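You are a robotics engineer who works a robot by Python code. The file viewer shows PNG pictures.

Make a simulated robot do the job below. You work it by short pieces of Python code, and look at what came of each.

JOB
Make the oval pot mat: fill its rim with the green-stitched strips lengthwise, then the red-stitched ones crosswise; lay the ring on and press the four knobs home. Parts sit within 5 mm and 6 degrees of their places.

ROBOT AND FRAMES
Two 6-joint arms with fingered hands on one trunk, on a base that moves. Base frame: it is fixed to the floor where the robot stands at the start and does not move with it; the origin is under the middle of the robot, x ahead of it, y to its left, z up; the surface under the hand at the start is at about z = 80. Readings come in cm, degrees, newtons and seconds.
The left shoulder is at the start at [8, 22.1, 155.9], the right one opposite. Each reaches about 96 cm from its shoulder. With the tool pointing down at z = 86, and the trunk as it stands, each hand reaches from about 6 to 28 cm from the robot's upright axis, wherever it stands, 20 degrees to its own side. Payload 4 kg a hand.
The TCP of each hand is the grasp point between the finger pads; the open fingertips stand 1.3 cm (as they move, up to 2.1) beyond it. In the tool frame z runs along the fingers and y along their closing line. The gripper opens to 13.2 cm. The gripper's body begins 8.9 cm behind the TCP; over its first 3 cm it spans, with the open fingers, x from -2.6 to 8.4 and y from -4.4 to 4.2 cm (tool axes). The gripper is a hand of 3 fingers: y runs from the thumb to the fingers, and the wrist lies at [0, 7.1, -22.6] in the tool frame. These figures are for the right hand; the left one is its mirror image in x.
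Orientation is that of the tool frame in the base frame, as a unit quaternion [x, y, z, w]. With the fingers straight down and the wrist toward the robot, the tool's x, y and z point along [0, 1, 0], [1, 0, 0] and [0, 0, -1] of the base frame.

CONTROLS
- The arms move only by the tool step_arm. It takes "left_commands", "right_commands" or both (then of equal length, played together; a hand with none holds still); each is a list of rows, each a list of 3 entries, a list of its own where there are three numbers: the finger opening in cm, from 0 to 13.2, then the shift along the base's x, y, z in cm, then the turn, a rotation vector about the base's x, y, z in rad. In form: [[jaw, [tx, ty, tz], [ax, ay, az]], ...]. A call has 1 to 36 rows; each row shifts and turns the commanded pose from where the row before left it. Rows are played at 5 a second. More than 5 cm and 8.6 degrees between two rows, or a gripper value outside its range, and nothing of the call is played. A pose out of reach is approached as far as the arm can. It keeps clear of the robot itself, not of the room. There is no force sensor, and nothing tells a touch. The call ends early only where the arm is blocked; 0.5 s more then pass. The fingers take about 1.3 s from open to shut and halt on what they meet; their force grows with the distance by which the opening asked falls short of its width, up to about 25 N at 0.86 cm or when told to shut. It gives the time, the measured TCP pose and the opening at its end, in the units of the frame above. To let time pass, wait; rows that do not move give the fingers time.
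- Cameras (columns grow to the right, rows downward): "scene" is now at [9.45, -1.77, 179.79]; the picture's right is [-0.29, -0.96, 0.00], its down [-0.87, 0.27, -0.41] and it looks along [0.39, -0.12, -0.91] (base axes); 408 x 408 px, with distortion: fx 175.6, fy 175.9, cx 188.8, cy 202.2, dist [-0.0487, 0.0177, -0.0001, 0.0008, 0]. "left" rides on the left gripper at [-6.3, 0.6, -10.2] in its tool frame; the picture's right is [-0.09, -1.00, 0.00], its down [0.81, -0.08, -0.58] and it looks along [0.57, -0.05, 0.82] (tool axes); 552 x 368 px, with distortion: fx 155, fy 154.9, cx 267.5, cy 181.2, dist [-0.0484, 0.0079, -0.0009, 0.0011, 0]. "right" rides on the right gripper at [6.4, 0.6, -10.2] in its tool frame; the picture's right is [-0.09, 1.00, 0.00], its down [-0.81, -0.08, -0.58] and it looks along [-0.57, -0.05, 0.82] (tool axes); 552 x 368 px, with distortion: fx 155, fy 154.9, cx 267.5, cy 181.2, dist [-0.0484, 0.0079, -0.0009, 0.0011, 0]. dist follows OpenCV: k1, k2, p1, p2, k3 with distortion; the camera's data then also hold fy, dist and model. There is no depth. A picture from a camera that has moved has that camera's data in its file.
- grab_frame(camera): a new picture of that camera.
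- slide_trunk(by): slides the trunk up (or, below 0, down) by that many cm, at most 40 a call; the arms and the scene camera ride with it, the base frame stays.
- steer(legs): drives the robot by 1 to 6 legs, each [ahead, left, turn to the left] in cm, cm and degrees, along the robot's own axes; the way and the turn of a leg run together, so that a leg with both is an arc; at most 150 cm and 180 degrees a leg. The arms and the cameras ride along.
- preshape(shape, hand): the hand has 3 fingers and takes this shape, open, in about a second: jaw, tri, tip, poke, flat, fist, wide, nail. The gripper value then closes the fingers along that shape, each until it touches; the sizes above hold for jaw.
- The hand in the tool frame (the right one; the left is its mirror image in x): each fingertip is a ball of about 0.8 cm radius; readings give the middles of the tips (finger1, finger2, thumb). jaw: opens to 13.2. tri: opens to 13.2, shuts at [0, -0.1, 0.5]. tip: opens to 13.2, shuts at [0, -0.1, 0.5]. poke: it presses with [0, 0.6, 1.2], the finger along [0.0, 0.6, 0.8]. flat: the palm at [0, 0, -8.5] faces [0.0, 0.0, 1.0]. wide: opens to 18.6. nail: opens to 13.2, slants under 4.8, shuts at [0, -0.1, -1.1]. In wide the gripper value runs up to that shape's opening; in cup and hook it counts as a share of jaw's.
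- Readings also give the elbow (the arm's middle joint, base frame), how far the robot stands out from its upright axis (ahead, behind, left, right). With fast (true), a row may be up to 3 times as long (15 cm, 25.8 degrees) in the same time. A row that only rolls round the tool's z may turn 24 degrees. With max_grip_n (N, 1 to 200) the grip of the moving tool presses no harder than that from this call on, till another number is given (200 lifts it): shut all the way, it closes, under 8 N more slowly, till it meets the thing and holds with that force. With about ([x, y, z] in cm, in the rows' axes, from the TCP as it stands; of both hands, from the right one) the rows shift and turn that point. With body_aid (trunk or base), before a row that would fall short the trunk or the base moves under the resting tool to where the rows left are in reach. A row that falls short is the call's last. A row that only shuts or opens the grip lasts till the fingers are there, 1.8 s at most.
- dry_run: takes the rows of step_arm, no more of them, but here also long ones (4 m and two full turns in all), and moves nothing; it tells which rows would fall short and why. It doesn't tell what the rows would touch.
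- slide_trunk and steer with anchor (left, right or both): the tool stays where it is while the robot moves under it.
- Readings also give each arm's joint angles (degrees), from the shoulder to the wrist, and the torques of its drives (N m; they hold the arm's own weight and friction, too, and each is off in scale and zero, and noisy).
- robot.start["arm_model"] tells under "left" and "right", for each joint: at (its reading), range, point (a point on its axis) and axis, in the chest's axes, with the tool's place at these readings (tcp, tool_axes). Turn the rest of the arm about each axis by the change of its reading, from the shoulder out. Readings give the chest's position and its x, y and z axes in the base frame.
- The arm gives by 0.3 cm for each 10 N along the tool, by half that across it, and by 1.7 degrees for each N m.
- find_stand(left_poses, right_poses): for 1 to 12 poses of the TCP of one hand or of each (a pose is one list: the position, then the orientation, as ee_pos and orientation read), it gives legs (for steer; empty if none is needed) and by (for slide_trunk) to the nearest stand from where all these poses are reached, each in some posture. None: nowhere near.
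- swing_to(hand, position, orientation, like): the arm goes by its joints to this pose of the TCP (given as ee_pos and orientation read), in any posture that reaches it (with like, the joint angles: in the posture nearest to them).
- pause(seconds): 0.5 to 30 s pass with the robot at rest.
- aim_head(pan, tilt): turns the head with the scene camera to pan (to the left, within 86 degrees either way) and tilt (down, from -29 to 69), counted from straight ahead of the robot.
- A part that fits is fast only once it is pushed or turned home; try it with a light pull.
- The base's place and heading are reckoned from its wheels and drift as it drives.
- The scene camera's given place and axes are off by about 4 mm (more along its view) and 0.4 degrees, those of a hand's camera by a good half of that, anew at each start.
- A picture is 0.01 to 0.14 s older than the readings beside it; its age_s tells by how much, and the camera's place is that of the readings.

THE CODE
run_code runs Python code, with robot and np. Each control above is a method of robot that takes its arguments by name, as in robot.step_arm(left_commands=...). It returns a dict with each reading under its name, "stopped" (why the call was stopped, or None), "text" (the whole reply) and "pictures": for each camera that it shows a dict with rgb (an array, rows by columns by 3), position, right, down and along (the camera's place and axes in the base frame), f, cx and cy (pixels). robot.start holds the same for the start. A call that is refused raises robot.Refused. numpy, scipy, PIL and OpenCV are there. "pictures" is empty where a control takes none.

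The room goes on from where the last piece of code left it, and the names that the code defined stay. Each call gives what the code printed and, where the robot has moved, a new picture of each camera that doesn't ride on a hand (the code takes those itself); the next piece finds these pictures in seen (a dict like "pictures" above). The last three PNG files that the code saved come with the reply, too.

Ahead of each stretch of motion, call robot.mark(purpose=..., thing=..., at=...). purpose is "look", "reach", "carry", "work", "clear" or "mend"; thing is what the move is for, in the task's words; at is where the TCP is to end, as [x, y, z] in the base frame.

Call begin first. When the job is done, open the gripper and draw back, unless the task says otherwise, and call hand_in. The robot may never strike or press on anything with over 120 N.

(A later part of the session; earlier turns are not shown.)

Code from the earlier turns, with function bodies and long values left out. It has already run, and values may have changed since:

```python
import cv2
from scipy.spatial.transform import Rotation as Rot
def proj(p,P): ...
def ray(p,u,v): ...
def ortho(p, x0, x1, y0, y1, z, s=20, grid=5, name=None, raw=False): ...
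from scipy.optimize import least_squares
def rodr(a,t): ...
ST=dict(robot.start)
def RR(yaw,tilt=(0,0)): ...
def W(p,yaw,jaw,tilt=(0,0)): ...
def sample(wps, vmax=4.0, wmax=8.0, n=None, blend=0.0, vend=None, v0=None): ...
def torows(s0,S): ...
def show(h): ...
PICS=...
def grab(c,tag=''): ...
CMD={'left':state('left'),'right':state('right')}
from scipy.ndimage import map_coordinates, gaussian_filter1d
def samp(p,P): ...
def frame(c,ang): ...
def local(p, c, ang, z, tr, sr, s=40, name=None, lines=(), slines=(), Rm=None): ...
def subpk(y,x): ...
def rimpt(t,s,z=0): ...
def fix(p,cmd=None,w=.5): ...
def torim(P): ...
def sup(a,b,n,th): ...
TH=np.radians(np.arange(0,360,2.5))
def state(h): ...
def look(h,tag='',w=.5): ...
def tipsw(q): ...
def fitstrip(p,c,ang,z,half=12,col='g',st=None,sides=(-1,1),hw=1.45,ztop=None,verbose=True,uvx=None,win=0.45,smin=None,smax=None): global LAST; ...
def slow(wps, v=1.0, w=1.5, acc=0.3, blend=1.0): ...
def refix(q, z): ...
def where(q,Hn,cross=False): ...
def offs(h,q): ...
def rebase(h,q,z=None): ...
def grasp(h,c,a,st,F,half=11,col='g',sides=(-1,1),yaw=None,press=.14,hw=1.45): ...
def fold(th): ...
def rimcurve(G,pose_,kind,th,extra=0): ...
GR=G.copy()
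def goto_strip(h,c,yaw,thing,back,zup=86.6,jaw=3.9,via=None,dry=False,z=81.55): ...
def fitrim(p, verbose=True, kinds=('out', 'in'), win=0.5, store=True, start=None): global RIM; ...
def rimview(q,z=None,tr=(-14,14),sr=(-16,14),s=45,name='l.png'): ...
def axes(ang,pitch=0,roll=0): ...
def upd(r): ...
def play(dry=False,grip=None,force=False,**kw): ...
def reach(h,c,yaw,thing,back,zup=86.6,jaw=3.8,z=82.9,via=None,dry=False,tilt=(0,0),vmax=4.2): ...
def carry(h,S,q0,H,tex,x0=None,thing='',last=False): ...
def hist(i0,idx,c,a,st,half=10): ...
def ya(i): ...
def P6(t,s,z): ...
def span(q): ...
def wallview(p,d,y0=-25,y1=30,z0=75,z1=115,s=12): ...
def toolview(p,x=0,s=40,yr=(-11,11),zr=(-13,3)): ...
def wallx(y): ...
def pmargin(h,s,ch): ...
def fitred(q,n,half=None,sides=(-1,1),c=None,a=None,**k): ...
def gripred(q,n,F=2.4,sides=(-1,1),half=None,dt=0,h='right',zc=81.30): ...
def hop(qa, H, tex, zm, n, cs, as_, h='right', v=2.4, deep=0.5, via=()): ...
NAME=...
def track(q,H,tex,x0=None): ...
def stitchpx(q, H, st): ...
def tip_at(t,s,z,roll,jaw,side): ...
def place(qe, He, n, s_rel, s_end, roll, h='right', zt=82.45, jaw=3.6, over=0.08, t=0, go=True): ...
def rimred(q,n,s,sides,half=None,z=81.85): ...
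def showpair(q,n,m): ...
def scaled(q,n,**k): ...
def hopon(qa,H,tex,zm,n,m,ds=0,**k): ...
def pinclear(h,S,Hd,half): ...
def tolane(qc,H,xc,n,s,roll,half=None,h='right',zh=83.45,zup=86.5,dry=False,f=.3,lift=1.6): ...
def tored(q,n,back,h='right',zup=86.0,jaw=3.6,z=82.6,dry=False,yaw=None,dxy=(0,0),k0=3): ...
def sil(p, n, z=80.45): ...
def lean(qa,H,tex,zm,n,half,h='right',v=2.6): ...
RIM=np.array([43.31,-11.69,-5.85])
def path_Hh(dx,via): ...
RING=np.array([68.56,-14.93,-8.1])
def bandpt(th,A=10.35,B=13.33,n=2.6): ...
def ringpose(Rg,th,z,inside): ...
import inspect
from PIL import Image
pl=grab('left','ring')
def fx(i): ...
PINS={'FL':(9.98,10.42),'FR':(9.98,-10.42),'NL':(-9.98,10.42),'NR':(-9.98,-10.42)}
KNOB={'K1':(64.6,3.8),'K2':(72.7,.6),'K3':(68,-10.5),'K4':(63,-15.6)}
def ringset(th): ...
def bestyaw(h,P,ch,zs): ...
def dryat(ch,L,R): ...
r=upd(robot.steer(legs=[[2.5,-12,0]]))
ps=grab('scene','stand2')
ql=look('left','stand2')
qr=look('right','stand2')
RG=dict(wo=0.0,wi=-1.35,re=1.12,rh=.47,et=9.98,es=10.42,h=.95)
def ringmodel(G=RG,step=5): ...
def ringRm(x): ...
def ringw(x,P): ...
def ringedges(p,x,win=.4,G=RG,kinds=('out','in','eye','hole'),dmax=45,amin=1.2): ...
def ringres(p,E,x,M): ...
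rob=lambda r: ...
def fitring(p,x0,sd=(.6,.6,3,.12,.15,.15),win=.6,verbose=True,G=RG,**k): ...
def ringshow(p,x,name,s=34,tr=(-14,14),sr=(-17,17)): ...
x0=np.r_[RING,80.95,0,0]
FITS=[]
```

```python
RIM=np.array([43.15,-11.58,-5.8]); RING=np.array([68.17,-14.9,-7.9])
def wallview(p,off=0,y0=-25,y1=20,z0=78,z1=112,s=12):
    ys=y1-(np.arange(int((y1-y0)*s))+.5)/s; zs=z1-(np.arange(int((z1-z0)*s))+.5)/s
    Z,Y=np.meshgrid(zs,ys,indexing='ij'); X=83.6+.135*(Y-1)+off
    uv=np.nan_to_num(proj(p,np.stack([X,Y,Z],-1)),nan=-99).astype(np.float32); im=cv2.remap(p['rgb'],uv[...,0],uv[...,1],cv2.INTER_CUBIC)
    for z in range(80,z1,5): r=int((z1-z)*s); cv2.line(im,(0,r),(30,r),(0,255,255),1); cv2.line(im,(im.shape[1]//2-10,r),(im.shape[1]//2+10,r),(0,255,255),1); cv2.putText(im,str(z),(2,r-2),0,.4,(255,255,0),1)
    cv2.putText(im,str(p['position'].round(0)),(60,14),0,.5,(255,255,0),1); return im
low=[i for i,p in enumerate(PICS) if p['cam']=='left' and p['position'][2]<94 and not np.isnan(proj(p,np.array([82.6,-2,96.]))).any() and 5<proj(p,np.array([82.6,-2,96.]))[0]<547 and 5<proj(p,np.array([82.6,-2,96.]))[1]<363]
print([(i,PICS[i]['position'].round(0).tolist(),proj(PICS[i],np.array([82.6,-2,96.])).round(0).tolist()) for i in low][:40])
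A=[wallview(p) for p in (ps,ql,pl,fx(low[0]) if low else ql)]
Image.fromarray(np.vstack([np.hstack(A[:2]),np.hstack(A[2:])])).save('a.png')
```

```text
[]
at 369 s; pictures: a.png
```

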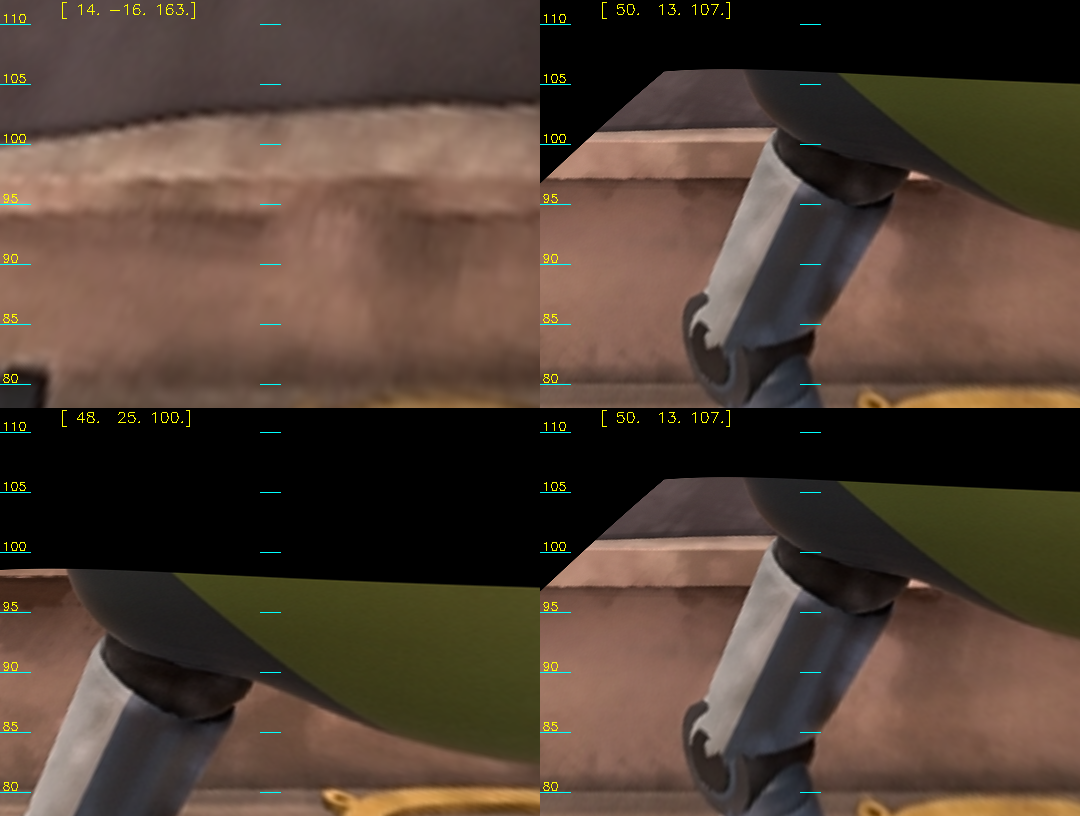

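```python
def handpts(h):
    P=[]
    for x in(-2.8,2.8):
        for y in(-4.4,4.2):
            for z in(-8.9,-11,-13.8): P.append((x,y,z,0))
    for y in(-1.8,3.0):
        for z in(-8.9,-11,-13.2): P.append((8.4,y,z,0))
    for f in np.linspace(0,1,6): P.append((0,7.1*f,-14-8.6*f,3.8))
    P.append((0,7.1,-22.6,6.5)); P+= [(0,-5.7,-3,1.1),(1.2,5.7,-3,1.1),(-1.2,5.7,-3,1.1)]
    P=np.array(P,float)
    if h=='left': P[:,0]*=-1
    return P
def walld(P): return (83.5+.135*(P[...,1]-1)-P[...,0])*.991
def wallclear(h,s):
    Hp=handpts(h); P=s[:3]+Hp[:,:3]@RR(s[3],s[4:6]).T; d=walld(P); dz=np.maximum(np.maximum(98.2-P[:,2],P[:,2]-101.4),0)
    dl=np.where(dz>0,np.hypot(np.maximum(d-3.9,0),dz),d-3.9)
    return (np.minimum(d,dl)-Hp[:,3]).min()
ch=np.array(ST['chest position']); u_,v_=frame(0,RING[2])
def opt(h,th,inside,dy):
    a=ringpose(RING,th,81.4,inside); b=ringpose(RIM,th,83.7,inside); a[3]+=dy; b[3]+=dy
    a1=a.copy(); a1[2]+=2.4; a2=a.copy(); a2[:3]+=-2.8*u_+[0,0,5.2]; b1=b.copy(); b1[2]+=2.9
    return round(min(pmargin(h,s,ch)[0] for s in (a,a2,b1,b))),round(min(wallclear(h,s) for s in (a,a1,(a1+a2)/2,a2)),1),round(a[3])
for th in (60,66,72,93,97,100,105):
    print('left th',th,bandpt(np.radians(th))[0].round(1),'in:',[opt('left',th,True,d) for d in(0,-8,-15)],'out:',[opt('left',th,False,d) for d in(0,8,15)])
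for th in (240,246,252,260,270,273,277):
    print('right th',th,bandpt(np.radians(th))[0].round(1),'out:',[opt('right',th,False,d) for d in(0,-8,-15)])
```

```text
left th 60 [ 6.1 11.9] in: [(21, np.float64(-0.7), -131), (26, np.float64(-0.7), -139), (30, np.float64(-0.7), -146)] out: [(-50, np.float64(-4.2), -311), (-50, np.float64(-4.4), -303), (-50, np.float64(-4.5), -296)]
left th 66 [ 5.2 12.4] in: [(17, np.float64(0.2), -123), (22, np.float64(0.2), -131), (26, np.float64(0.2), -138)] out: [(-50, np.float64(-3.8), -303), (-50, np.float64(-3.6), -295), (-50, np.float64(-3.5), -288)]
left th 72 [ 4.2 12.8] in: [(12, np.float64(1.1), -116), (17, np.float64(0.8), -124), (21, np.float64(0.6), -131)] out: [(-50, np.float64(-2.7), -296), (-50, np.float64(-2.5), -288), (-50, np.float64(-2.2), -281)]
left th 93 [-1.1 13.3] in: [(-1, np.float64(3.8), -96), (3, np.float64(4.8), -104), (8, np.float64(5.6), -111)] out: [(7, np.float64(2.1), -276), (12, np.float64(2.0), -268), (16, np.float64(2.0), -261)]
left th 97 [-2.1 13.3] in: [(-4, np.float64(4.3), -92), (1, np.float64(5.3), -100), (5, np.float64(6.1), -107)] out: [(9, np.float64(2.9), -272), (14, np.float64(2.8), -264), (19, np.float64(2.9), -257)]
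left th 100 [-2.7 13.2] in: [(-6, np.float64(4.6), -89), (-1, np.float64(5.5), -97), (3, np.float64(6.4), -104)] out: [(11, np.float64(3.5), -269), (16, np.float64(3.5), -261), (21, np.float64(3.6), -254)]
left th 105 [-3.7 13. ] in: [(-10, np.float64(4.9), -84), (-5, np.float64(5.8), -92), (-1, np.float64(6.7), -99)] out: [(15, np.float64(4.4), -264), (20, np.float64(4.5), -256), (21, np.float64(4.7), -249)]
right th 240 [ -6.1 -11.9] out: [(16, np.float64(7.4), -131), (9, np.float64(7.9), -139), (0, np.float64(8.4), -146)]
right th 246 [ -5.2 -12.4] out: [(17, np.float64(6.2), -123), (16, np.float64(6.5), -131), (13, np.float64(7.0), -138)]
right th 252 [ -4.2 -12.8] out: [(18, np.float64(5.0), -116), (17, np.float64(5.2), -124), (17, np.float64(5.5), -131)]
right th 260 [ -2.7 -13.2] out: [(21, np.float64(3.5), -107), (20, np.float64(3.6), -115), (19, np.float64(3.7), -122)]
right th 270 [ -0.  -13.3] out: [(20, np.float64(1.4), -98), (24, np.float64(1.4), -106), (23, np.float64(1.4), -113)]
right th 273 [  1.1 -13.3] out: [(19, np.float64(1.1), -96), (24, np.float64(1.0), -104), (25, np.float64(1.0), -111)]
right th 277 [  2.1 -13.3] out: [(16, np.float64(-0.1), -92), (21, np.float64(0.1), -100), (25, np.float64(-0.0), -107)]
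at 369 s; pictures: none, as the robot has not moved
```

```python
from scipy.spatial import ConvexHull
KG=np.array([1.05,1.55,.65,2.0])   # radius, height of the straight part, top radius, height
AA=np.radians(np.arange(0,360,7.5)); CIRC=np.c_[np.cos(AA),np.sin(AA),0*AA]
def knobpts(c,G=KG,Rm=np.eye(3)):
    P=np.vstack([CIRC*G[0],CIRC*G[0]+[0,0,G[1]],CIRC*G[2]+[0,0,G[3]]]); return np.array(c)+P@Rm.T
def redmap(p):
    im=p['rgb'].astype(float); return (im[...,0]-1.0*im[...,1])/(im[...,0]+im[...,1]+8)*1.0-np.clip(im[...,1]-im[...,2],0,None)/(im[...,0]+im[...,1]+8)*1.3
def knobedge(p,c,G=KG,Rm=np.eye(3),w=3.0):
    uv=proj(p,knobpts(c,G,Rm))
    if np.isnan(uv).any(): return np.zeros((0,2))
    Hh=uv[ConvexHull(uv).vertices]; Hc=np.vstack([Hh,Hh[0]]); s=np.r_[0,np.cumsum(np.linalg.norm(np.diff(Hc,axis=0),axis=1))]; ss=np.linspace(0,s[-1],49)[:-1]
    f=lambda t: np.c_[np.interp(t%s[-1],s,Hc[:,0]),np.interp(t%s[-1],s,Hc[:,1])]
    Q=f(ss); T=f(ss+1)-f(ss-1); N=np.c_[T[:,1],-T[:,0]]; N/=np.linalg.norm(N,axis=1)[:,None]; N*=np.sign(((Q-Q.mean(0))*N).sum(1))[:,None]
    im=p['rgb'].astype(float); X=np.arange(-w-1.5,w+1.5,.2); out=[]
    for q_,n_ in zip(Q,N):
        U=q_+X[:,None]*n_
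        if U.min()<0 or U[:,0].max()>im.shape[1]-1 or U[:,1].max()>im.shape[0]-1: continue
        I=np.stack([map_coordinates(im[...,k],[U[:,1],U[:,0]],order=1) for k in range(3)],-1)
        if (I[:,2]>I[:,0]*1.0).any(): continue
        a=I[:5].mean(0); b=I[-5:].mean(0)
        if a[1]>.5*a[0] or b[1]<.55*b[0]: continue
        # share of the knob's colour, free of brightness changes on either side
        g=(I[:,0]*b[1]/b[0]-I[:,1]); g=g/g[:5].mean(); k=np.where((g[:-1]>=.5)&(g[1:]<.5))[0]
        if len(k): k=k[-1]; out.append(q_+(X[k]+.2*(g[k]-.5)/(g[k]-g[k+1]))*n_)
    return np.array(out).reshape(-1,2)
def hulld(p,U,c,G=KG,Rm=np.eye(3)):
    eq=ConvexHull(proj(p,knobpts(c,G,Rm))).equations; return (U@eq[:,:2].T+eq[:,2]).max(1)
def fitknob(p,c0,sd=(1,1,.08),G=KG,Rm=np.eye(3),verbose=True,ws=(6,4,2.5,2.5)):
    c0=np.array(c0,float); c=c0.copy()
    for w in ws:
        U=knobedge(p,c,G,Rm,w)
        if len(U)<6: continue
        r=least_squares(lambda x: np.r_[rob(hulld(p,U,x,G,Rm)/.4),(x-c0)/sd],c,diff_step=1e-5); c=r.x
    if len(U)<6: print('knob not seen'); return None
    if verbose: print('knob',c.round(2),'n',len(U),'sd',np.sqrt(np.diag(np.linalg.inv(r.jac.T@r.jac))).round(2),'px %.2f'%np.median(np.abs(hulld(p,U,c,G,Rm))))
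    LAST['U']=U; return c
def knobshow(p,c,name=None,G=KG,Rm=np.eye(3),m=34,s=8):
    uv=proj(p,knobpts(c,G,Rm)); u0,v0=(uv.mean(0)-m).astype(int); im=cv2.copyMakeBorder(p['rgb'],200,200,200,200,0)[v0+200:v0+200+2*m,u0+200:u0+200+2*m]; im=cv2.resize(im,None,fx=s,fy=s,interpolation=cv2.INTER_CUBIC)
    for u,v in uv[::2]: cv2.circle(im,(int((u-u0+.5)*s),int((v-v0+.5)*s)),1,(0,255,255),-1)
    if name: Image.fromarray(im).save(name)
    return im
K0={'K1':(64.5,3.6),'K2':(72.6,.4),'K3':(67.7,-11.0),'K4':(62.6,-15.5)}
OBS=[]; ims=[]
for n in K0:
    c0=np.r_[K0[n],80.1]; L=[]
    for i,p in enumerate(PICS):
        if p['cam']=='scene' or p.get('base')!=1: continue
        uv=proj(p,c0+[0,0,1]); d=np.linalg.norm(c0-p['position'])
        if np.isnan(uv).any() or not(15<uv[0]<535 and 15<uv[1]<300) or (c0-p['position'])@p['along']/d<.5: continue
        if redmap(p)[int(uv[1]),int(uv[0])]>.3: L.append((d,i))
    print(n)
    seenp=[]
    for d,i in sorted(L):
        p=fx(i)
        if any(np.linalg.norm(p['position']-x)<2 for x in seenp): continue
        seenp.append(p['position']); print('  ',i,p['cam'],round(d),end=' '); c=fitknob(p,c0)
        if c is not None: OBS.append((n,p,c,LAST['U'])); ims.append(knobshow(p,c,m=24,s=6))
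        if len(seenp)>=4: break
while len(ims)%4: ims.append(ims[0]*0)
Image.fromarray(np.vstack([np.hstack(ims[i:i+4]) for i in range(0,len(ims),4)])).save('a.png')
```

```text
K1
   51 left 21 knob [64.73  3.26 79.88] n 48 sd [0.02 0.09 0.06] px 0.20
   90 left 21 knob [64.74  3.21 79.92] n 48 sd [0.03 0.08 0.06] px 0.17
   41 left 22 knob [64.8   3.28 79.9 ] n 48 sd [0.06 0.04 0.06] px 0.21
   30 left 22 knob [64.71  3.31 79.98] n 39 sd [0.07 0.02 0.05] px 0.16
K2
   98 left 23 knob [72.53 -0.2  79.95] n 48 sd [0.03 0.11 0.06] px 0.19
   94 left 23 knob [72.56 -0.11 79.95] n 48 sd [0.02 0.07 0.07] px 0.22
   79 left 25 knob [72.52 -0.2  79.94] n 48 sd [0.02 0.12 0.06] px 0.18
   96 left 25 knob [72.54 -0.15 79.99] n 48 sd [0.03 0.11 0.06] px 0.19
K3
   29 left 22 knob [ 68.1  -11.17  79.91] n 48 sd [0.06 0.02 0.04] px 0.21
   137 right 23 knob [ 67.86 -11.29  79.92] n 48 sd [0.02 0.08 0.05] px 0.21
   57 left 24 knob [ 68.05 -11.25  79.85] n 48 sd [0.08 0.02 0.05] px 0.19
   19 left 24 knob [ 68.02 -11.2   79.96] n 48 sd [0.06 0.02 0.06] px 0.18
K4
   29 left 19 knob [ 63.03 -15.72  79.92] n 48 sd [0.05 0.04 0.04] px 0.16
   57 left 21 knob [ 63.01 -15.78  79.85] n 48 sd [0.07 0.04 0.05] px 0.20
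   136 right 22 knob [ 62.98 -15.72  79.91] n 48 sd [0.02 0.07 0.05] px 0.21
   19 left 22 knob [ 62.93 -15.74  80.  ] n 41 sd [0.05 0.04 0.07] px 0.16
at 369 s; pictures: a.png
```

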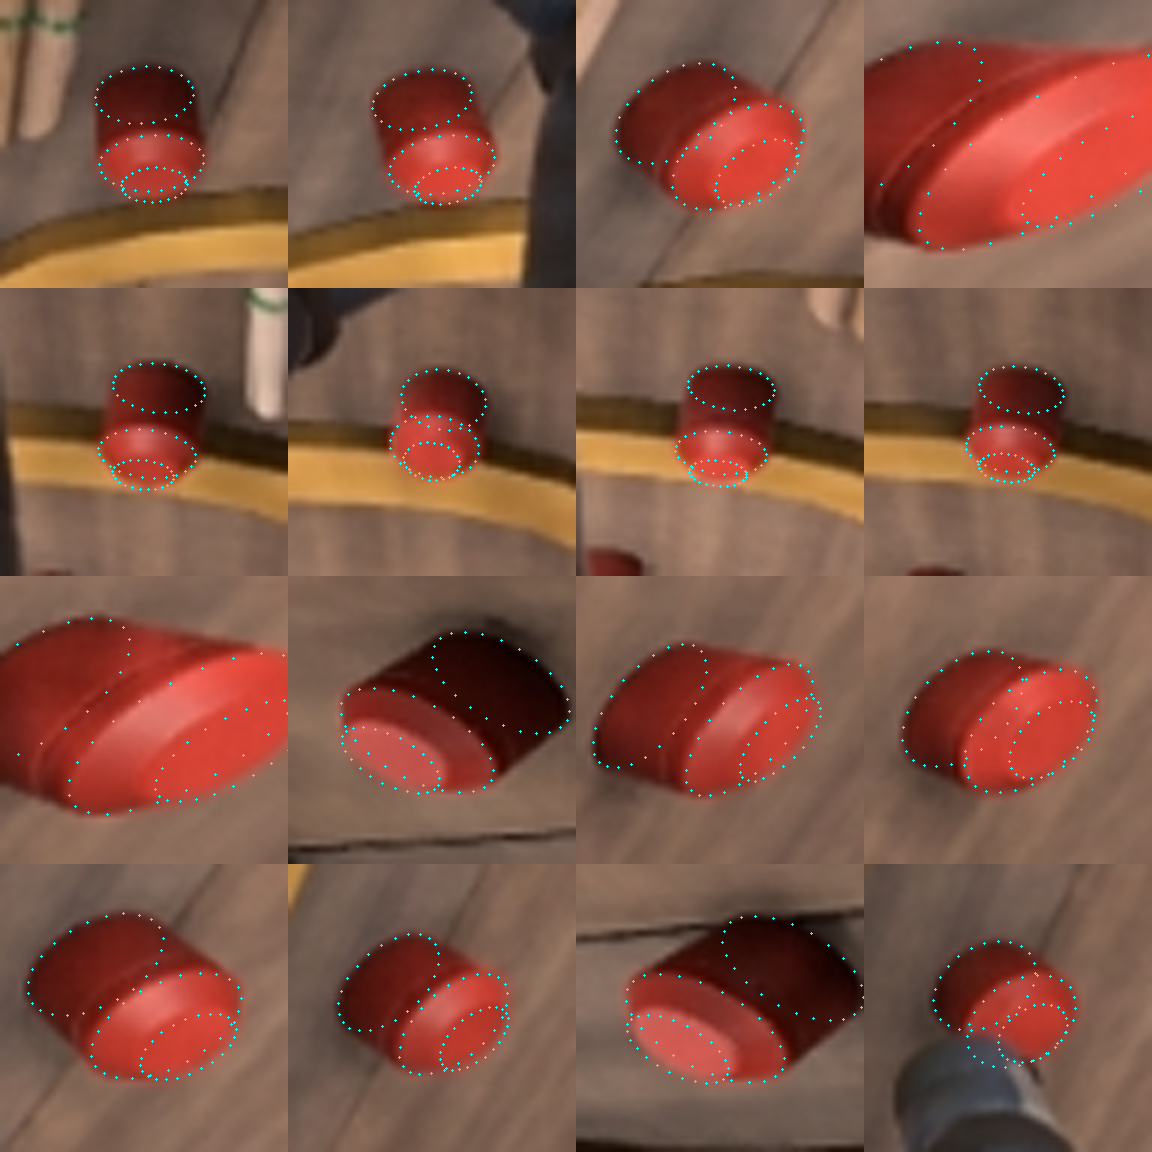

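```python
x0=np.r_[KG,np.concatenate([o[2] for o in OBS])]
def resK(x):
    out=[]
    for i,(n,p,c,U) in enumerate(OBS): cc=x[4+3*i:7+3*i]; out+=[rob(hulld(p,U,cc,x[:4])/.4),[(cc[2]-80.08)/.08]]
    return np.concatenate(out)
r=least_squares(resK,x0,diff_step=1e-5); KG=r.x[:4].copy(); print(KG.round(3))
KN_={}
for n in K0:
    cs=np.array([r.x[4+3*i:7+3*i] for i,o in enumerate(OBS) if o[0]==n]); KN_[n]=cs.mean(0)+[-.16,.13,0]; u_,v_=frame(0,RING[2]); d=KN_[n]-[RING[0],RING[1],0]
    print(n,KN_[n].round(2),cs.std(0).round(2),'ring t,s',(d@u_).round(2),(d@v_).round(2))
def tips_of(h,s):
    a=s[6]/2+.85; T=np.array([(1.2,a,.5),(-1.2,a,.5),(0,-a,.4)]); Kk=T+np.array([(0,3.2,-3.2),(0,3.2,-3.2),(0,-3.2,-3.2)]); P=np.vstack([T+(Kk-T)*f for f in(0,.25,.5,.75,1)]); return s[:3]+P@RR(s[3],s[4:6]).T
def dense(h,S,k=4): S=np.vstack([CMD[h],S]); return np.array([S[i]+(S[i+1]-S[i])*f for i in range(len(S)-1) for f in np.arange(1,k+1)/k])
def cylclear(P,c,r,ztop): dh=np.hypot(P[:,0]-c[0],P[:,1]-c[1])-r; dz=P[:,2]-ztop; return (np.hypot(np.maximum(dh,0),np.maximum(dz,0))-.95).min()
def clear(h,S,knobs=None):
    D=dense(h,S); P=np.vstack([tips_of(h,s) for s in D]); knobs=KN_ if knobs is None else knobs
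    print(h,'wall %.1f'%min(wallclear(h,s) for s in D),'knobs',{n:round(cylclear(P,c,1.05,c[2]+2.0),1) for n,c in knobs.items()},'pins %.1f'%min(cylclear(P,rimpt(*v),.35,84.4) for v in PINS.values()))
THL,THR=98,271
gl=ringpose(RING,THL,82.9,False); gr=ringpose(RING,THR,82.9,False); gl[3]+=2; gl[6]=gr[6]=3.3; print(gl.round(2),gr.round(2))
u_,v_=frame(0,RING[2])
a=CMD['left'].copy(); w1=gl.copy(); w1[:3]+=-4*u_+1.0*v_+[0,0,3.2]; w1[3]+=14; w2=gl.copy(); w2[2]=84.3
SL=sample([a,w1,w2,gl],vmax=3.5,wmax=8.3,blend=2); SL[:,6]=3.3
a=CMD['right'].copy(); w1=gr.copy(); w1[:3]+=-9*u_+[0,0,4.3]; w2=gr.copy(); w2[:3]+=-2*u_+[0,0,.9]
SR=sample([a,w1,w2,gr],vmax=3.5,n=len(SL),blend=3); SR[:,6]=3.3
print(len(SL)); clear('left',SL); clear('right',SR); play(dry=True,left=SL,right=SR)
d=gl.copy(); d[2]=81.4; clear('left',np.vstack([SL,d]))
```

```text
[1.041 1.479 0.708 1.843]
K1 [64.49  3.47 80.06] [0.08 0.06 0.05] ring t,s -6.17 17.69
K2 [72.41  0.1  80.08] [0.01 0.03 0.03] ring t,s 2.14 15.44
K3 [ 67.69 -11.11  80.11] [0.06 0.17 0.04] ring t,s -0.99 3.69
K4 [ 62.75 -15.6   80.08] [0.08 0.14 0.04] ring t,s -5.27 -1.44
[  67.74   -1.48   82.9  -269.33    0.      0.      3.3 ] [ 66.79 -28.17  82.9  -97.39   0.     0.     3.3 ]
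17
left wall 3.1 knobs {'K1': np.float64(1.0), 'K2': np.float64(1.6), 'K3': np.float64(3.7), 'K4': np.float64(8.5)} pins 6.9
right wall 2.1 knobs {'K1': np.float64(24.1), 'K2': np.float64(21.4), 'K3': np.float64(10.0), 'K4': np.float64(6.6)} pins 3.2
left margin -6 elbow min 65 q5 -91..-79 q6 -175..178 maxstep 353
right margin 15 elbow min 70 q5 -100..-88 q6 100..119 maxstep 4
left hand would fall short: row 5, 6, 7, 8, 9, 10, 11, 12, 13, 14, 15, 16 (row 5: joint 6 at its end (1 is at the shoulder); short by 1.2 cm and 8.0 degrees; another posture of the arm reaches the last pose; with body_aid the robot looks for a place from which the rows are in reach)
left fingertips at the last pose, as now bent (base frame): [[68.9, 1.0, 82.4], [66.5, 1.0, 82.4], [67.7, -4.3, 82.5]]
right fingertips at the last pose, as now bent (base frame): [[67.7, -31.1, 82.3], [65.3, -30.9, 82.3], [67.2, -25.5, 82.4]]
left wall 3.1 knobs {'K1': np.float64(0.3), 'K2': np.float64(1.6), 'K3': np.float64(2.6), 'K4': np.float64(8.1)} pins 6.9
at 369 s; pictures: scene
```

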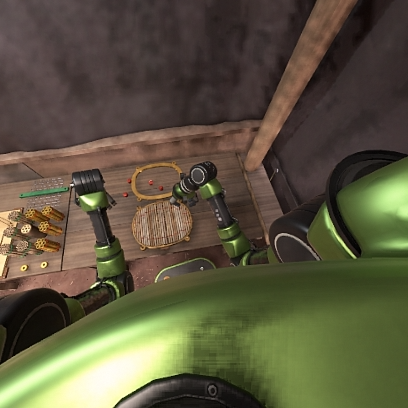

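```python
for dy in (0,-6,-12):
  for cz in (139.26,142,144.3):
    c_=ch.copy(); c_[2]=cz; out=[]
    for Rg,z in((RING,81.4),(RIM,86.4),(RIM,83.7)):
        s=ringpose(Rg,93,z,True); s[3]+=dy; m,q_=pmargin('left',s,c_); out.append((round(m),None if q_ is None else q_[[3,4,5,6]].round().astype(int).tolist()))
    o2=[]
    for Rg,z in((RING,81.4),(RIM,86.4),(RIM,83.7)):
        s=ringpose(Rg,271,z,False); m,q_=pmargin('right',s,c_); o2.append(round(m))
    print(dy,cz,out,o2)
```

```text
0 139.26 [(22, [52, -39, -93, -80]), (-1, [116, -43, -116, -88]), (2, [112, -41, -113, -85])] [29, 20, 24]
0 142 [(26, [44, -39, -89, -76]), (2, [112, -41, -113, -85]), (6, [107, -40, -109, -82])] [33, 24, 27]
0 144.3 [(31, [36, -40, -84, -72]), (5, [108, -40, -110, -82]), (9, [104, -39, -106, -79])] [37, 27, 30]
-6 139.26 [(25, [55, -40, -90, -85]), (2, [117, -43, -113, -93]), (6, [113, -41, -109, -89])] [29, 20, 24]
-6 142 [(29, [48, -40, -86, -81]), (6, [113, -41, -109, -89]), (9, [109, -41, -106, -86])] [33, 24, 27]
-6 144.3 [(33, [40, -40, -82, -78]), (9, [109, -41, -106, -87]), (12, [105, -40, -103, -84])] [37, 27, 30]
-12 139.26 [(28, [57, -40, -87, -90]), (6, [118, -42, -109, -97]), (10, [114, -41, -105, -94])] [29, 20, 24]
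-12 142 [(32, [51, -40, -83, -87]), (10, [114, -41, -105, -94]), (13, [110, -41, -102, -90])] [33, 24, 27]
-12 144.3 [(36, [44, -41, -79, -83]), (13, [110, -41, -102, -91]), (16, [106, -40, -99, -88])] [37, 27, 30]
at 369 s; pictures: none, as the robot has not moved
```

```python
THL,THR,DYL=93,271,-9
gl=ringpose(RING,THL,82.9,True); gr=ringpose(RING,THR,82.9,False); gl[3]+=DYL; gl[6]=gr[6]=3.3; print(gl.round(2),gr.round(2))
a=CMD['left'].copy(); w1=gl.copy(); w1[:3]+=-3*u_+1.5*v_+[0,0,4.5]; w1[3]-=8; w2=gl.copy(); w2[2]=84.3
SL=sample([a,w1,w2,gl],vmax=3.3,wmax=8,blend=2); SL[:,6]=3.3
a=CMD['right'].copy(); w1=gr.copy(); w1[:3]+=-9*u_+[0,0,4.3]; w2=gr.copy(); w2[:3]+=-2*u_+[0,0,.9]
SR=sample([a,w1,w2,gr],vmax=3.3,n=len(SL),blend=3); SR[:,6]=3.3
print(len(SL)); clear('left',SL); clear('right',SR); play(dry=True,left=SL,right=SR)
def rest(h,g,th,ins,dy):
    d=g.copy(); d[2]=81.4; l1=d.copy(); l1[2]+=1.5; l2=d.copy(); l2[:3]+=-2.6*u_+[0,0,3.4]; l3=d.copy(); l3[:3]+=-2.9*u_+[0,0,5]
    e=ringpose(RIM,th,86.4,ins); e[3]+=dy; f=e.copy(); f[2]=83.6; S=np.array([d,l1,l2,l3,(l3+e)/2,e,f]); S[:,6]=3.3; return S
L2=np.vstack([SL,rest('left',gl,THL,True,DYL)]); R2=np.vstack([SR,rest('right',gr,THR,False,0)]); clear('left',L2); clear('right',R2); play(dry=True,left=L2,right=R2);
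```

```text
[  68.94   -1.56   82.9  -104.94    0.      0.      3.3 ] [ 66.79 -28.17  82.9  -97.39   0.     0.     3.3 ]
9
left wall 5.3 knobs {'K1': np.float64(3.7), 'K2': np.float64(1.0), 'K3': np.float64(3.5), 'K4': np.float64(8.2)} pins 7.6
right wall 2.1 knobs {'K1': np.float64(24.1), 'K2': np.float64(21.4), 'K3': np.float64(10.0), 'K4': np.float64(6.6)} pins 3.2
left margin 21 elbow min 59 q5 -94..-91 q6 -149..-89 maxstep 11
right margin 15 elbow min 70 q5 -100..-88 q6 100..119 maxstep 8
every row is in reach
left fingertips at the last pose, as now bent (base frame): [[67.0, -3.9, 82.4], [69.4, -4.5, 82.4], [69.6, 1.0, 82.5]]
right fingertips at the last pose, as now bent (base frame): [[67.7, -31.1, 82.3], [65.3, -30.9, 82.3], [67.2, -25.5, 82.4]]
left wall 4.9 knobs {'K1': np.float64(2.4), 'K2': np.float64(0.9), 'K3': np.float64(2.5), 'K4': np.float64(7.8)} pins 0.8
right wall 1.9 knobs {'K1': np.float64(24.1), 'K2': np.float64(21.2), 'K3': np.float64(9.6), 'K4': np.float64(6.6)} pins 1.0
left margin 4 elbow min 56 q5 -111..-89 q6 -149..-87 maxstep 25
right margin 15 elbow min 67 q5 -100..-86 q6 98..119 maxstep 22
every row is in reach
left fingertips at the last pose, as now bent (base frame): [[41.6, -0.6, 83.1], [43.9, -1.1, 83.1], [43.9, 4.3, 83.2]]
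right fingertips at the last pose, as now bent (base frame): [[43.2, -27.8, 83.0], [40.8, -27.7, 83.0], [42.5, -22.2, 83.1]]
at 369 s; pictures: scene
```

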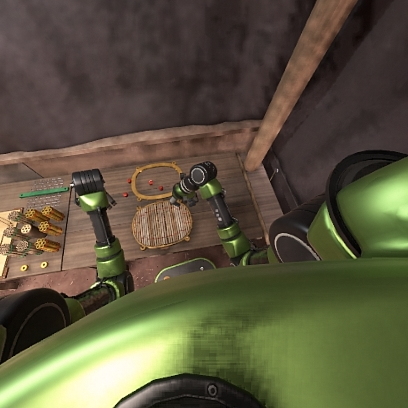

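```python
robot.mark(purpose='reach',thing='ring',at=[float(x) for x in gr[:3]])
play(left=SL,right=SR,grip=6)
ql=look('left','ring hover'); qr=look('right','ring hover')
x0=np.r_[RING,80.93,0,0]; xl=fitring(ql,x0); xr=fitring(qr,x0)
Image.fromarray(np.vstack([cv2.resize(q_['rgb'],None,fx=2,fy=2,interpolation=cv2.INTER_CUBIC) for q_ in (ql,qr)])).save('a.png')
ringshow(ql,xl,'b.png'); ringshow(qr,xr,'c.png');
def inring(x,P): return ((np.array(P)-[x[0],x[1],x[3]])@ringRm(x)).round(2)
print(inring(xl,tipsw(ql)),inring(xr,tipsw(qr)))
```

```text
left pos [68.84 -1.56 82.98] yaw -104.82 tilt [-0.1   0.13] w 3.41 tips [[-1.21, 2.34, 0.53], [1.16, 2.42, 0.58], [0.02, -2.59, 0.48]] q [-16.1, 29.2, 0.0, 62.7, -40.0, -92.2, -90.0] chest [5.49, -14.71, 139.27] t 371.8 stopped None
   err [-0.1   0.    0.08  0.12 -0.1   0.13] tq [-0.13, 15.08, 0.71, 9.11, -0.63, 0.03, -0.24]
right pos [ 66.78 -28.42  82.89] yaw -97.45 tilt [-0.12 -0.11] w 3.21 tips [[1.21, 2.5, 0.7], [-1.26, 2.47, 0.49], [0.01, -2.69, 0.34]] q [-1.9, 23.2, 0.0, 71.9, 39.3, -87.9, 100.1] chest [5.49, -14.71, 139.27] t 371.8 stopped None
   err [-0.01 -0.25 -0.01 -0.06 -0.12 -0.11] tq [-0.79, 12.31, 0.38, 5.1, 0.4, 0.16, -0.26]
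meas-cmd [-0.07 -0.05  0.05] yaw 0.1 tilt [-0.06  0.06]
meas-cmd [ 0.06 -0.22 -0.03] yaw 0.03 tilt [-0.14 -0.03]
ring [ 68.23 -14.86  -8.02  80.94  -0.19  -0.05] n 127 sd [0.02 0.01 0.09 0.02 0.07 0.13] mad 0.33
ring [ 68.35 -14.88  -8.06  80.94  -0.03  -0.01] n 78 sd [0.02 0.02 0.14 0.03 0.09 0.13] mad 0.25
[[-2.66 11.05  1.5 ]
 [-0.32 10.69  1.44]
 [-0.86 15.8   1.55]] [[  1.61 -15.97   1.24]
 [ -0.86 -15.97   1.45]
 [  0.35 -10.8    1.59]]
at 372 s; pictures: scene, a.png, b.png, c.png
```

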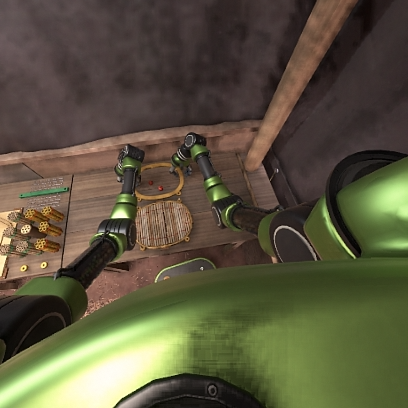

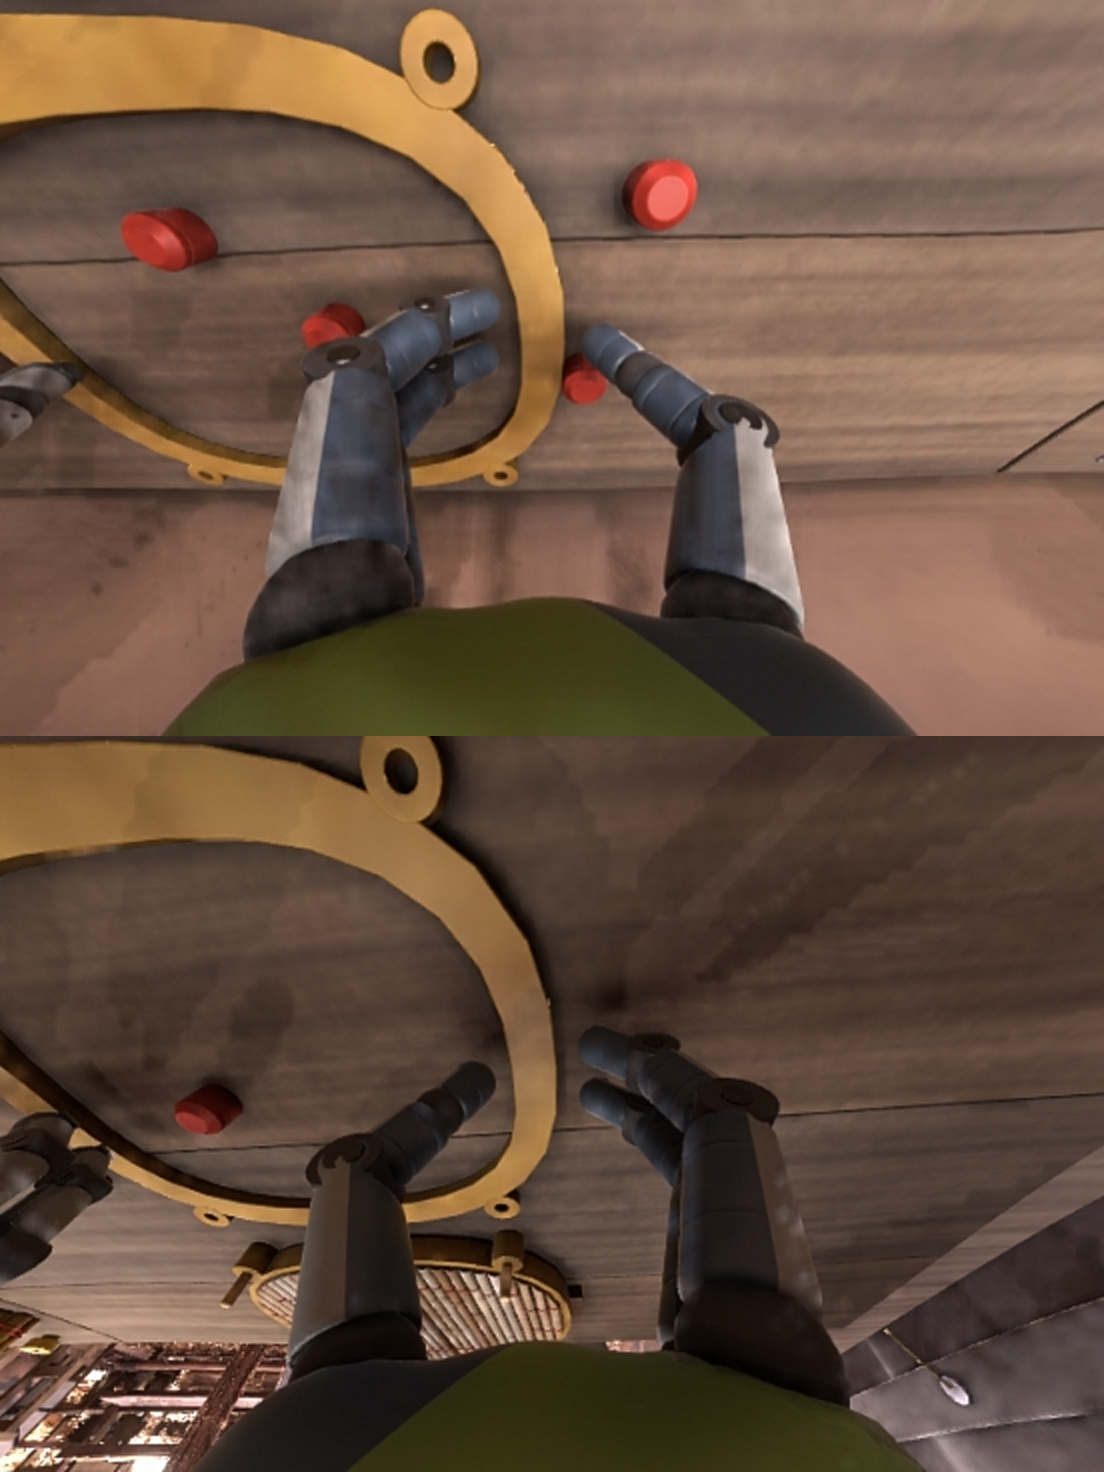

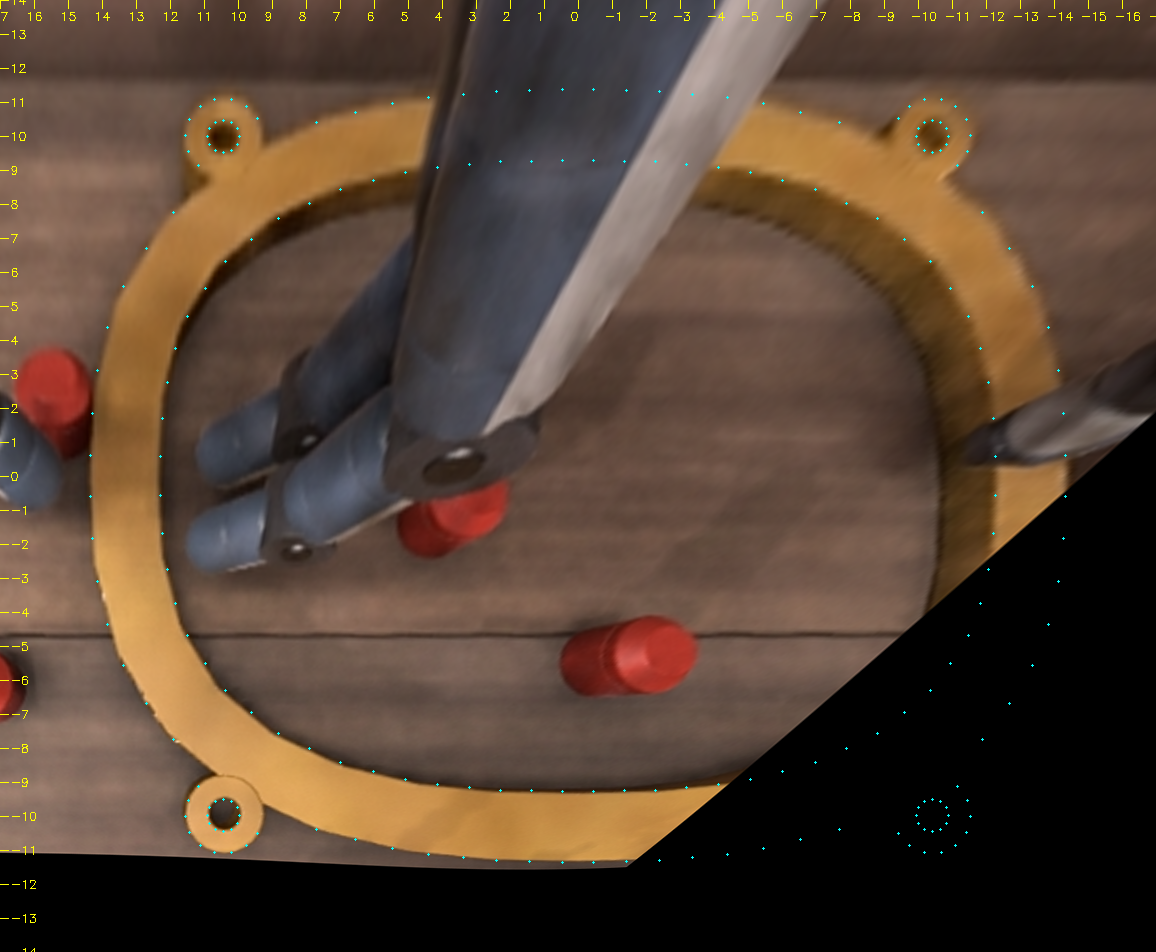

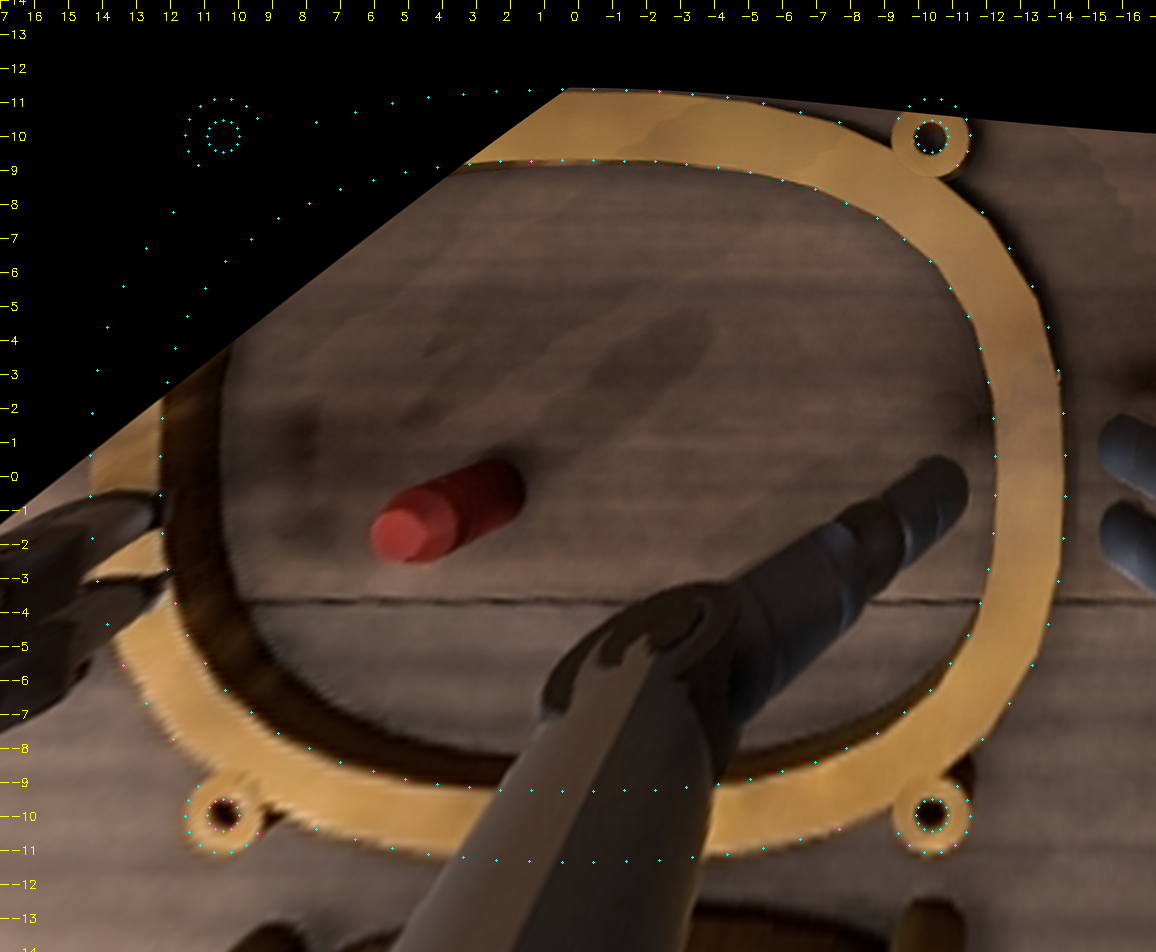

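```python
RING=np.array([68.28,-14.87,-8.04]); u_,v_=frame(0,RING[2])
rebase('left',ql); rebase('right',qr)
dl=CMD['left'].copy(); dl[:3]+=.1*u_-.02*v_; dl[2]=81.42; dl[3]=-104.3; dl[4:6]=0
dr=CMD['right'].copy(); dr[:3]+=.13*v_; dr[2]=81.40; dr[4:6]=0
def down(d,j): m=d.copy(); m[2]+=.45; c=d.copy(); c[6]=j; return np.array([m,d,c])
robot.mark(purpose='reach',thing='ring',at=[float(x) for x in dr[:3]])
play(left=down(dl,1.0),right=down(dr,1.0),grip=10)
ql=look('left','ring grip'); qr=look('right','ring grip')
x0=np.r_[RING,80.93,0,0]; xl=fitring(ql,x0); xr=fitring(qr,x0)
Image.fromarray(np.vstack([cv2.resize(q_['rgb'],None,fx=2,fy=2,interpolation=cv2.INTER_CUBIC) for q_ in (ql,qr)])).save('a.png')
print(inring(xl,tipsw(ql)),inring(xr,tipsw(qr)))
```

```text
left pos [68.97 -1.6  81.52] yaw -104.25 tilt [-0.11  0.01] w 1.96 tips [[-1.17, 1.81, 0.56], [1.2, 1.4, 0.37], [-0.02, -1.57, 0.3]] q [-16.1, 29.9, 0.0, 59.1, -39.9, -90.5, -87.7] chest [5.51, -14.71, 139.27] t 373.7 stopped None
   err [-0.03  0.02  0.1   0.05 -0.11  0.01] tq [0.29, 15.08, 0.83, 8.93, -0.85, -0.15, -0.17]
right pos [ 66.89 -28.17  81.42] yaw -97.45 tilt [-0.12 -0.11] w 1.84 tips [[1.2, 1.63, 0.52], [-1.26, 1.61, 0.4], [0.01, -1.63, 0.36]] q [-1.9, 23.3, 0.0, 69.3, 39.4, -86.0, 98.5] chest [5.51, -14.71, 139.27] t 373.7 stopped None
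   err [ 0.05 -0.02  0.02 -0.07 -0.12 -0.11] tq [-0.53, 11.14, 0.37, 4.03, 0.19, -0.13, -0.11]
meas-cmd [-0.13 -0.01  0.12] yaw 0.03 tilt [-0.05  0.08]
meas-cmd [ 0.11 -0.11  0.01] yaw -0.0 tilt [-0.09 -0.11]
ring [ 68.12 -14.9   -8.15  80.98  -0.21  -0.1 ] n 102 sd [0.02 0.02 0.1  0.02 0.07 0.13] mad 0.29
ring [ 68.33 -14.95  -8.27  80.88  -0.04   0.  ] n 66 sd [0.02 0.02 0.15 0.03 0.09 0.13] mad 0.22
[[-2.43 11.58 -0.01]
 [-0.03 11.73  0.17]
 [-0.92 14.82  0.25]] [[  1.71 -14.93   0.  ]
 [ -0.75 -14.95   0.12]
 [  0.47 -11.69   0.16]]
at 374 s; pictures: scene, a.png
```

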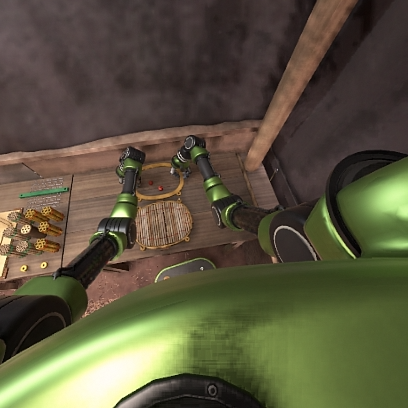

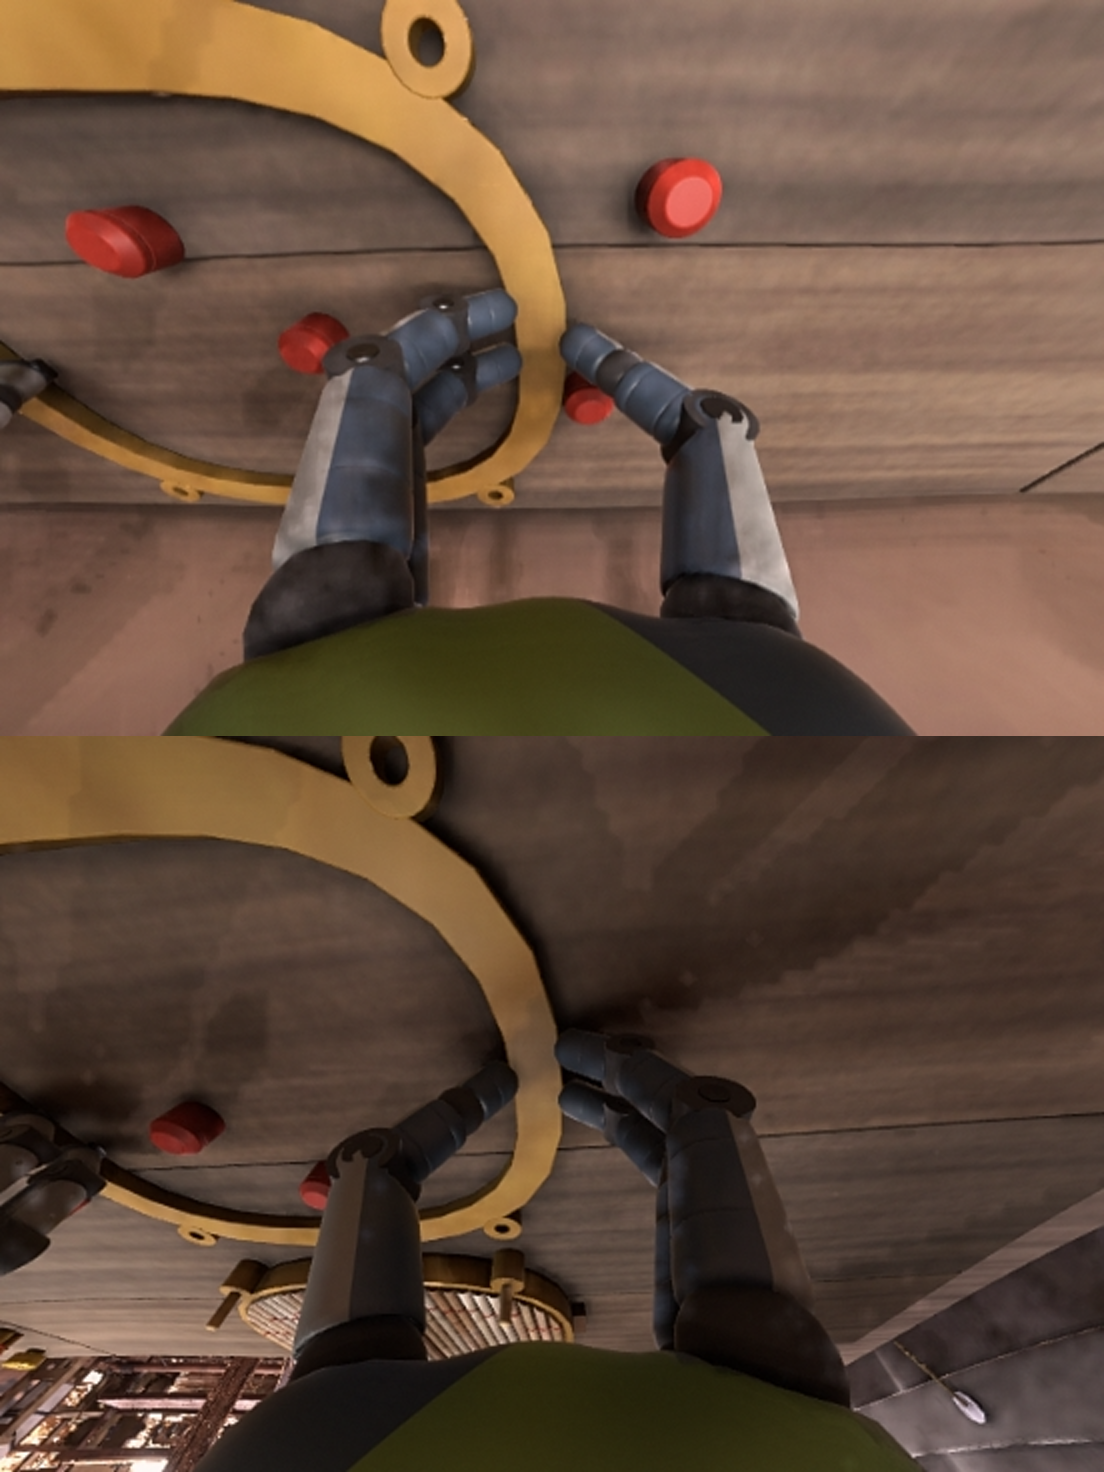

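```python
pr=[p for p in PICS if p['cam']=='right' and p['tag']=='stand2'][-1]; pr=fitrim(fix(pr,pr['cmd']),store=False)
local(pr,pr['rim'],pr['rim'][2],81.1,(8,18),(-14,14),s=42,name='a.png',lines=(11.36,12,13,14))
print('ring in rim frame',torim(xl),torim(xr))
def hold(q,x):
    P,Rm=q['tcp']; return Rm.T@(np.array([x[0],x[1],x[3]])-P),Rm.T@ringRm(x)
def ringfrom(q,Hr):
    P,Rm=q['tcp']; c=P+Rm@Hr[0]; A=Rm@Hr[1]; z=A[:,2]; axs=np.cross([0,0,1],z); tv=axs/(np.linalg.norm(axs)+1e-12)*np.arcsin(np.linalg.norm(axs)); B=Rot.from_rotvec(-tv).as_matrix()@A
    return np.r_[c[0],c[1],np.degrees(np.arctan2(B[1,0],B[0,0])),c[2],np.degrees(tv[:2])]
def tcpin(q,x): return ((q['tcp'][0]-[x[0],x[1],x[3]])@ringRm(x))
HL,HR=hold(ql,xl),hold(qr,xr); TL0,TR0=tcpin(ql,xl),tcpin(qr,xr); print(TL0.round(2),TR0.round(2),ringfrom(ql,HL).round(2))
```

```text
rim [ 43.21 -11.62  -5.8 ] moved [ 0.06 -0.04 -0.  ] cam dz, lean [ 0.05  0.01 -0.  ] n 151 sd [0.04 0.05 0.37 0.05] mad 0.22
ring in rim frame [25.17 -0.78] [25.39 -0.81]
[-1.07 13.25  0.55] [  0.49 -13.32   0.52] [ 68.12 -14.9   -8.15  80.98  -0.21  -0.1 ]
at 374 s; pictures: a.png
```

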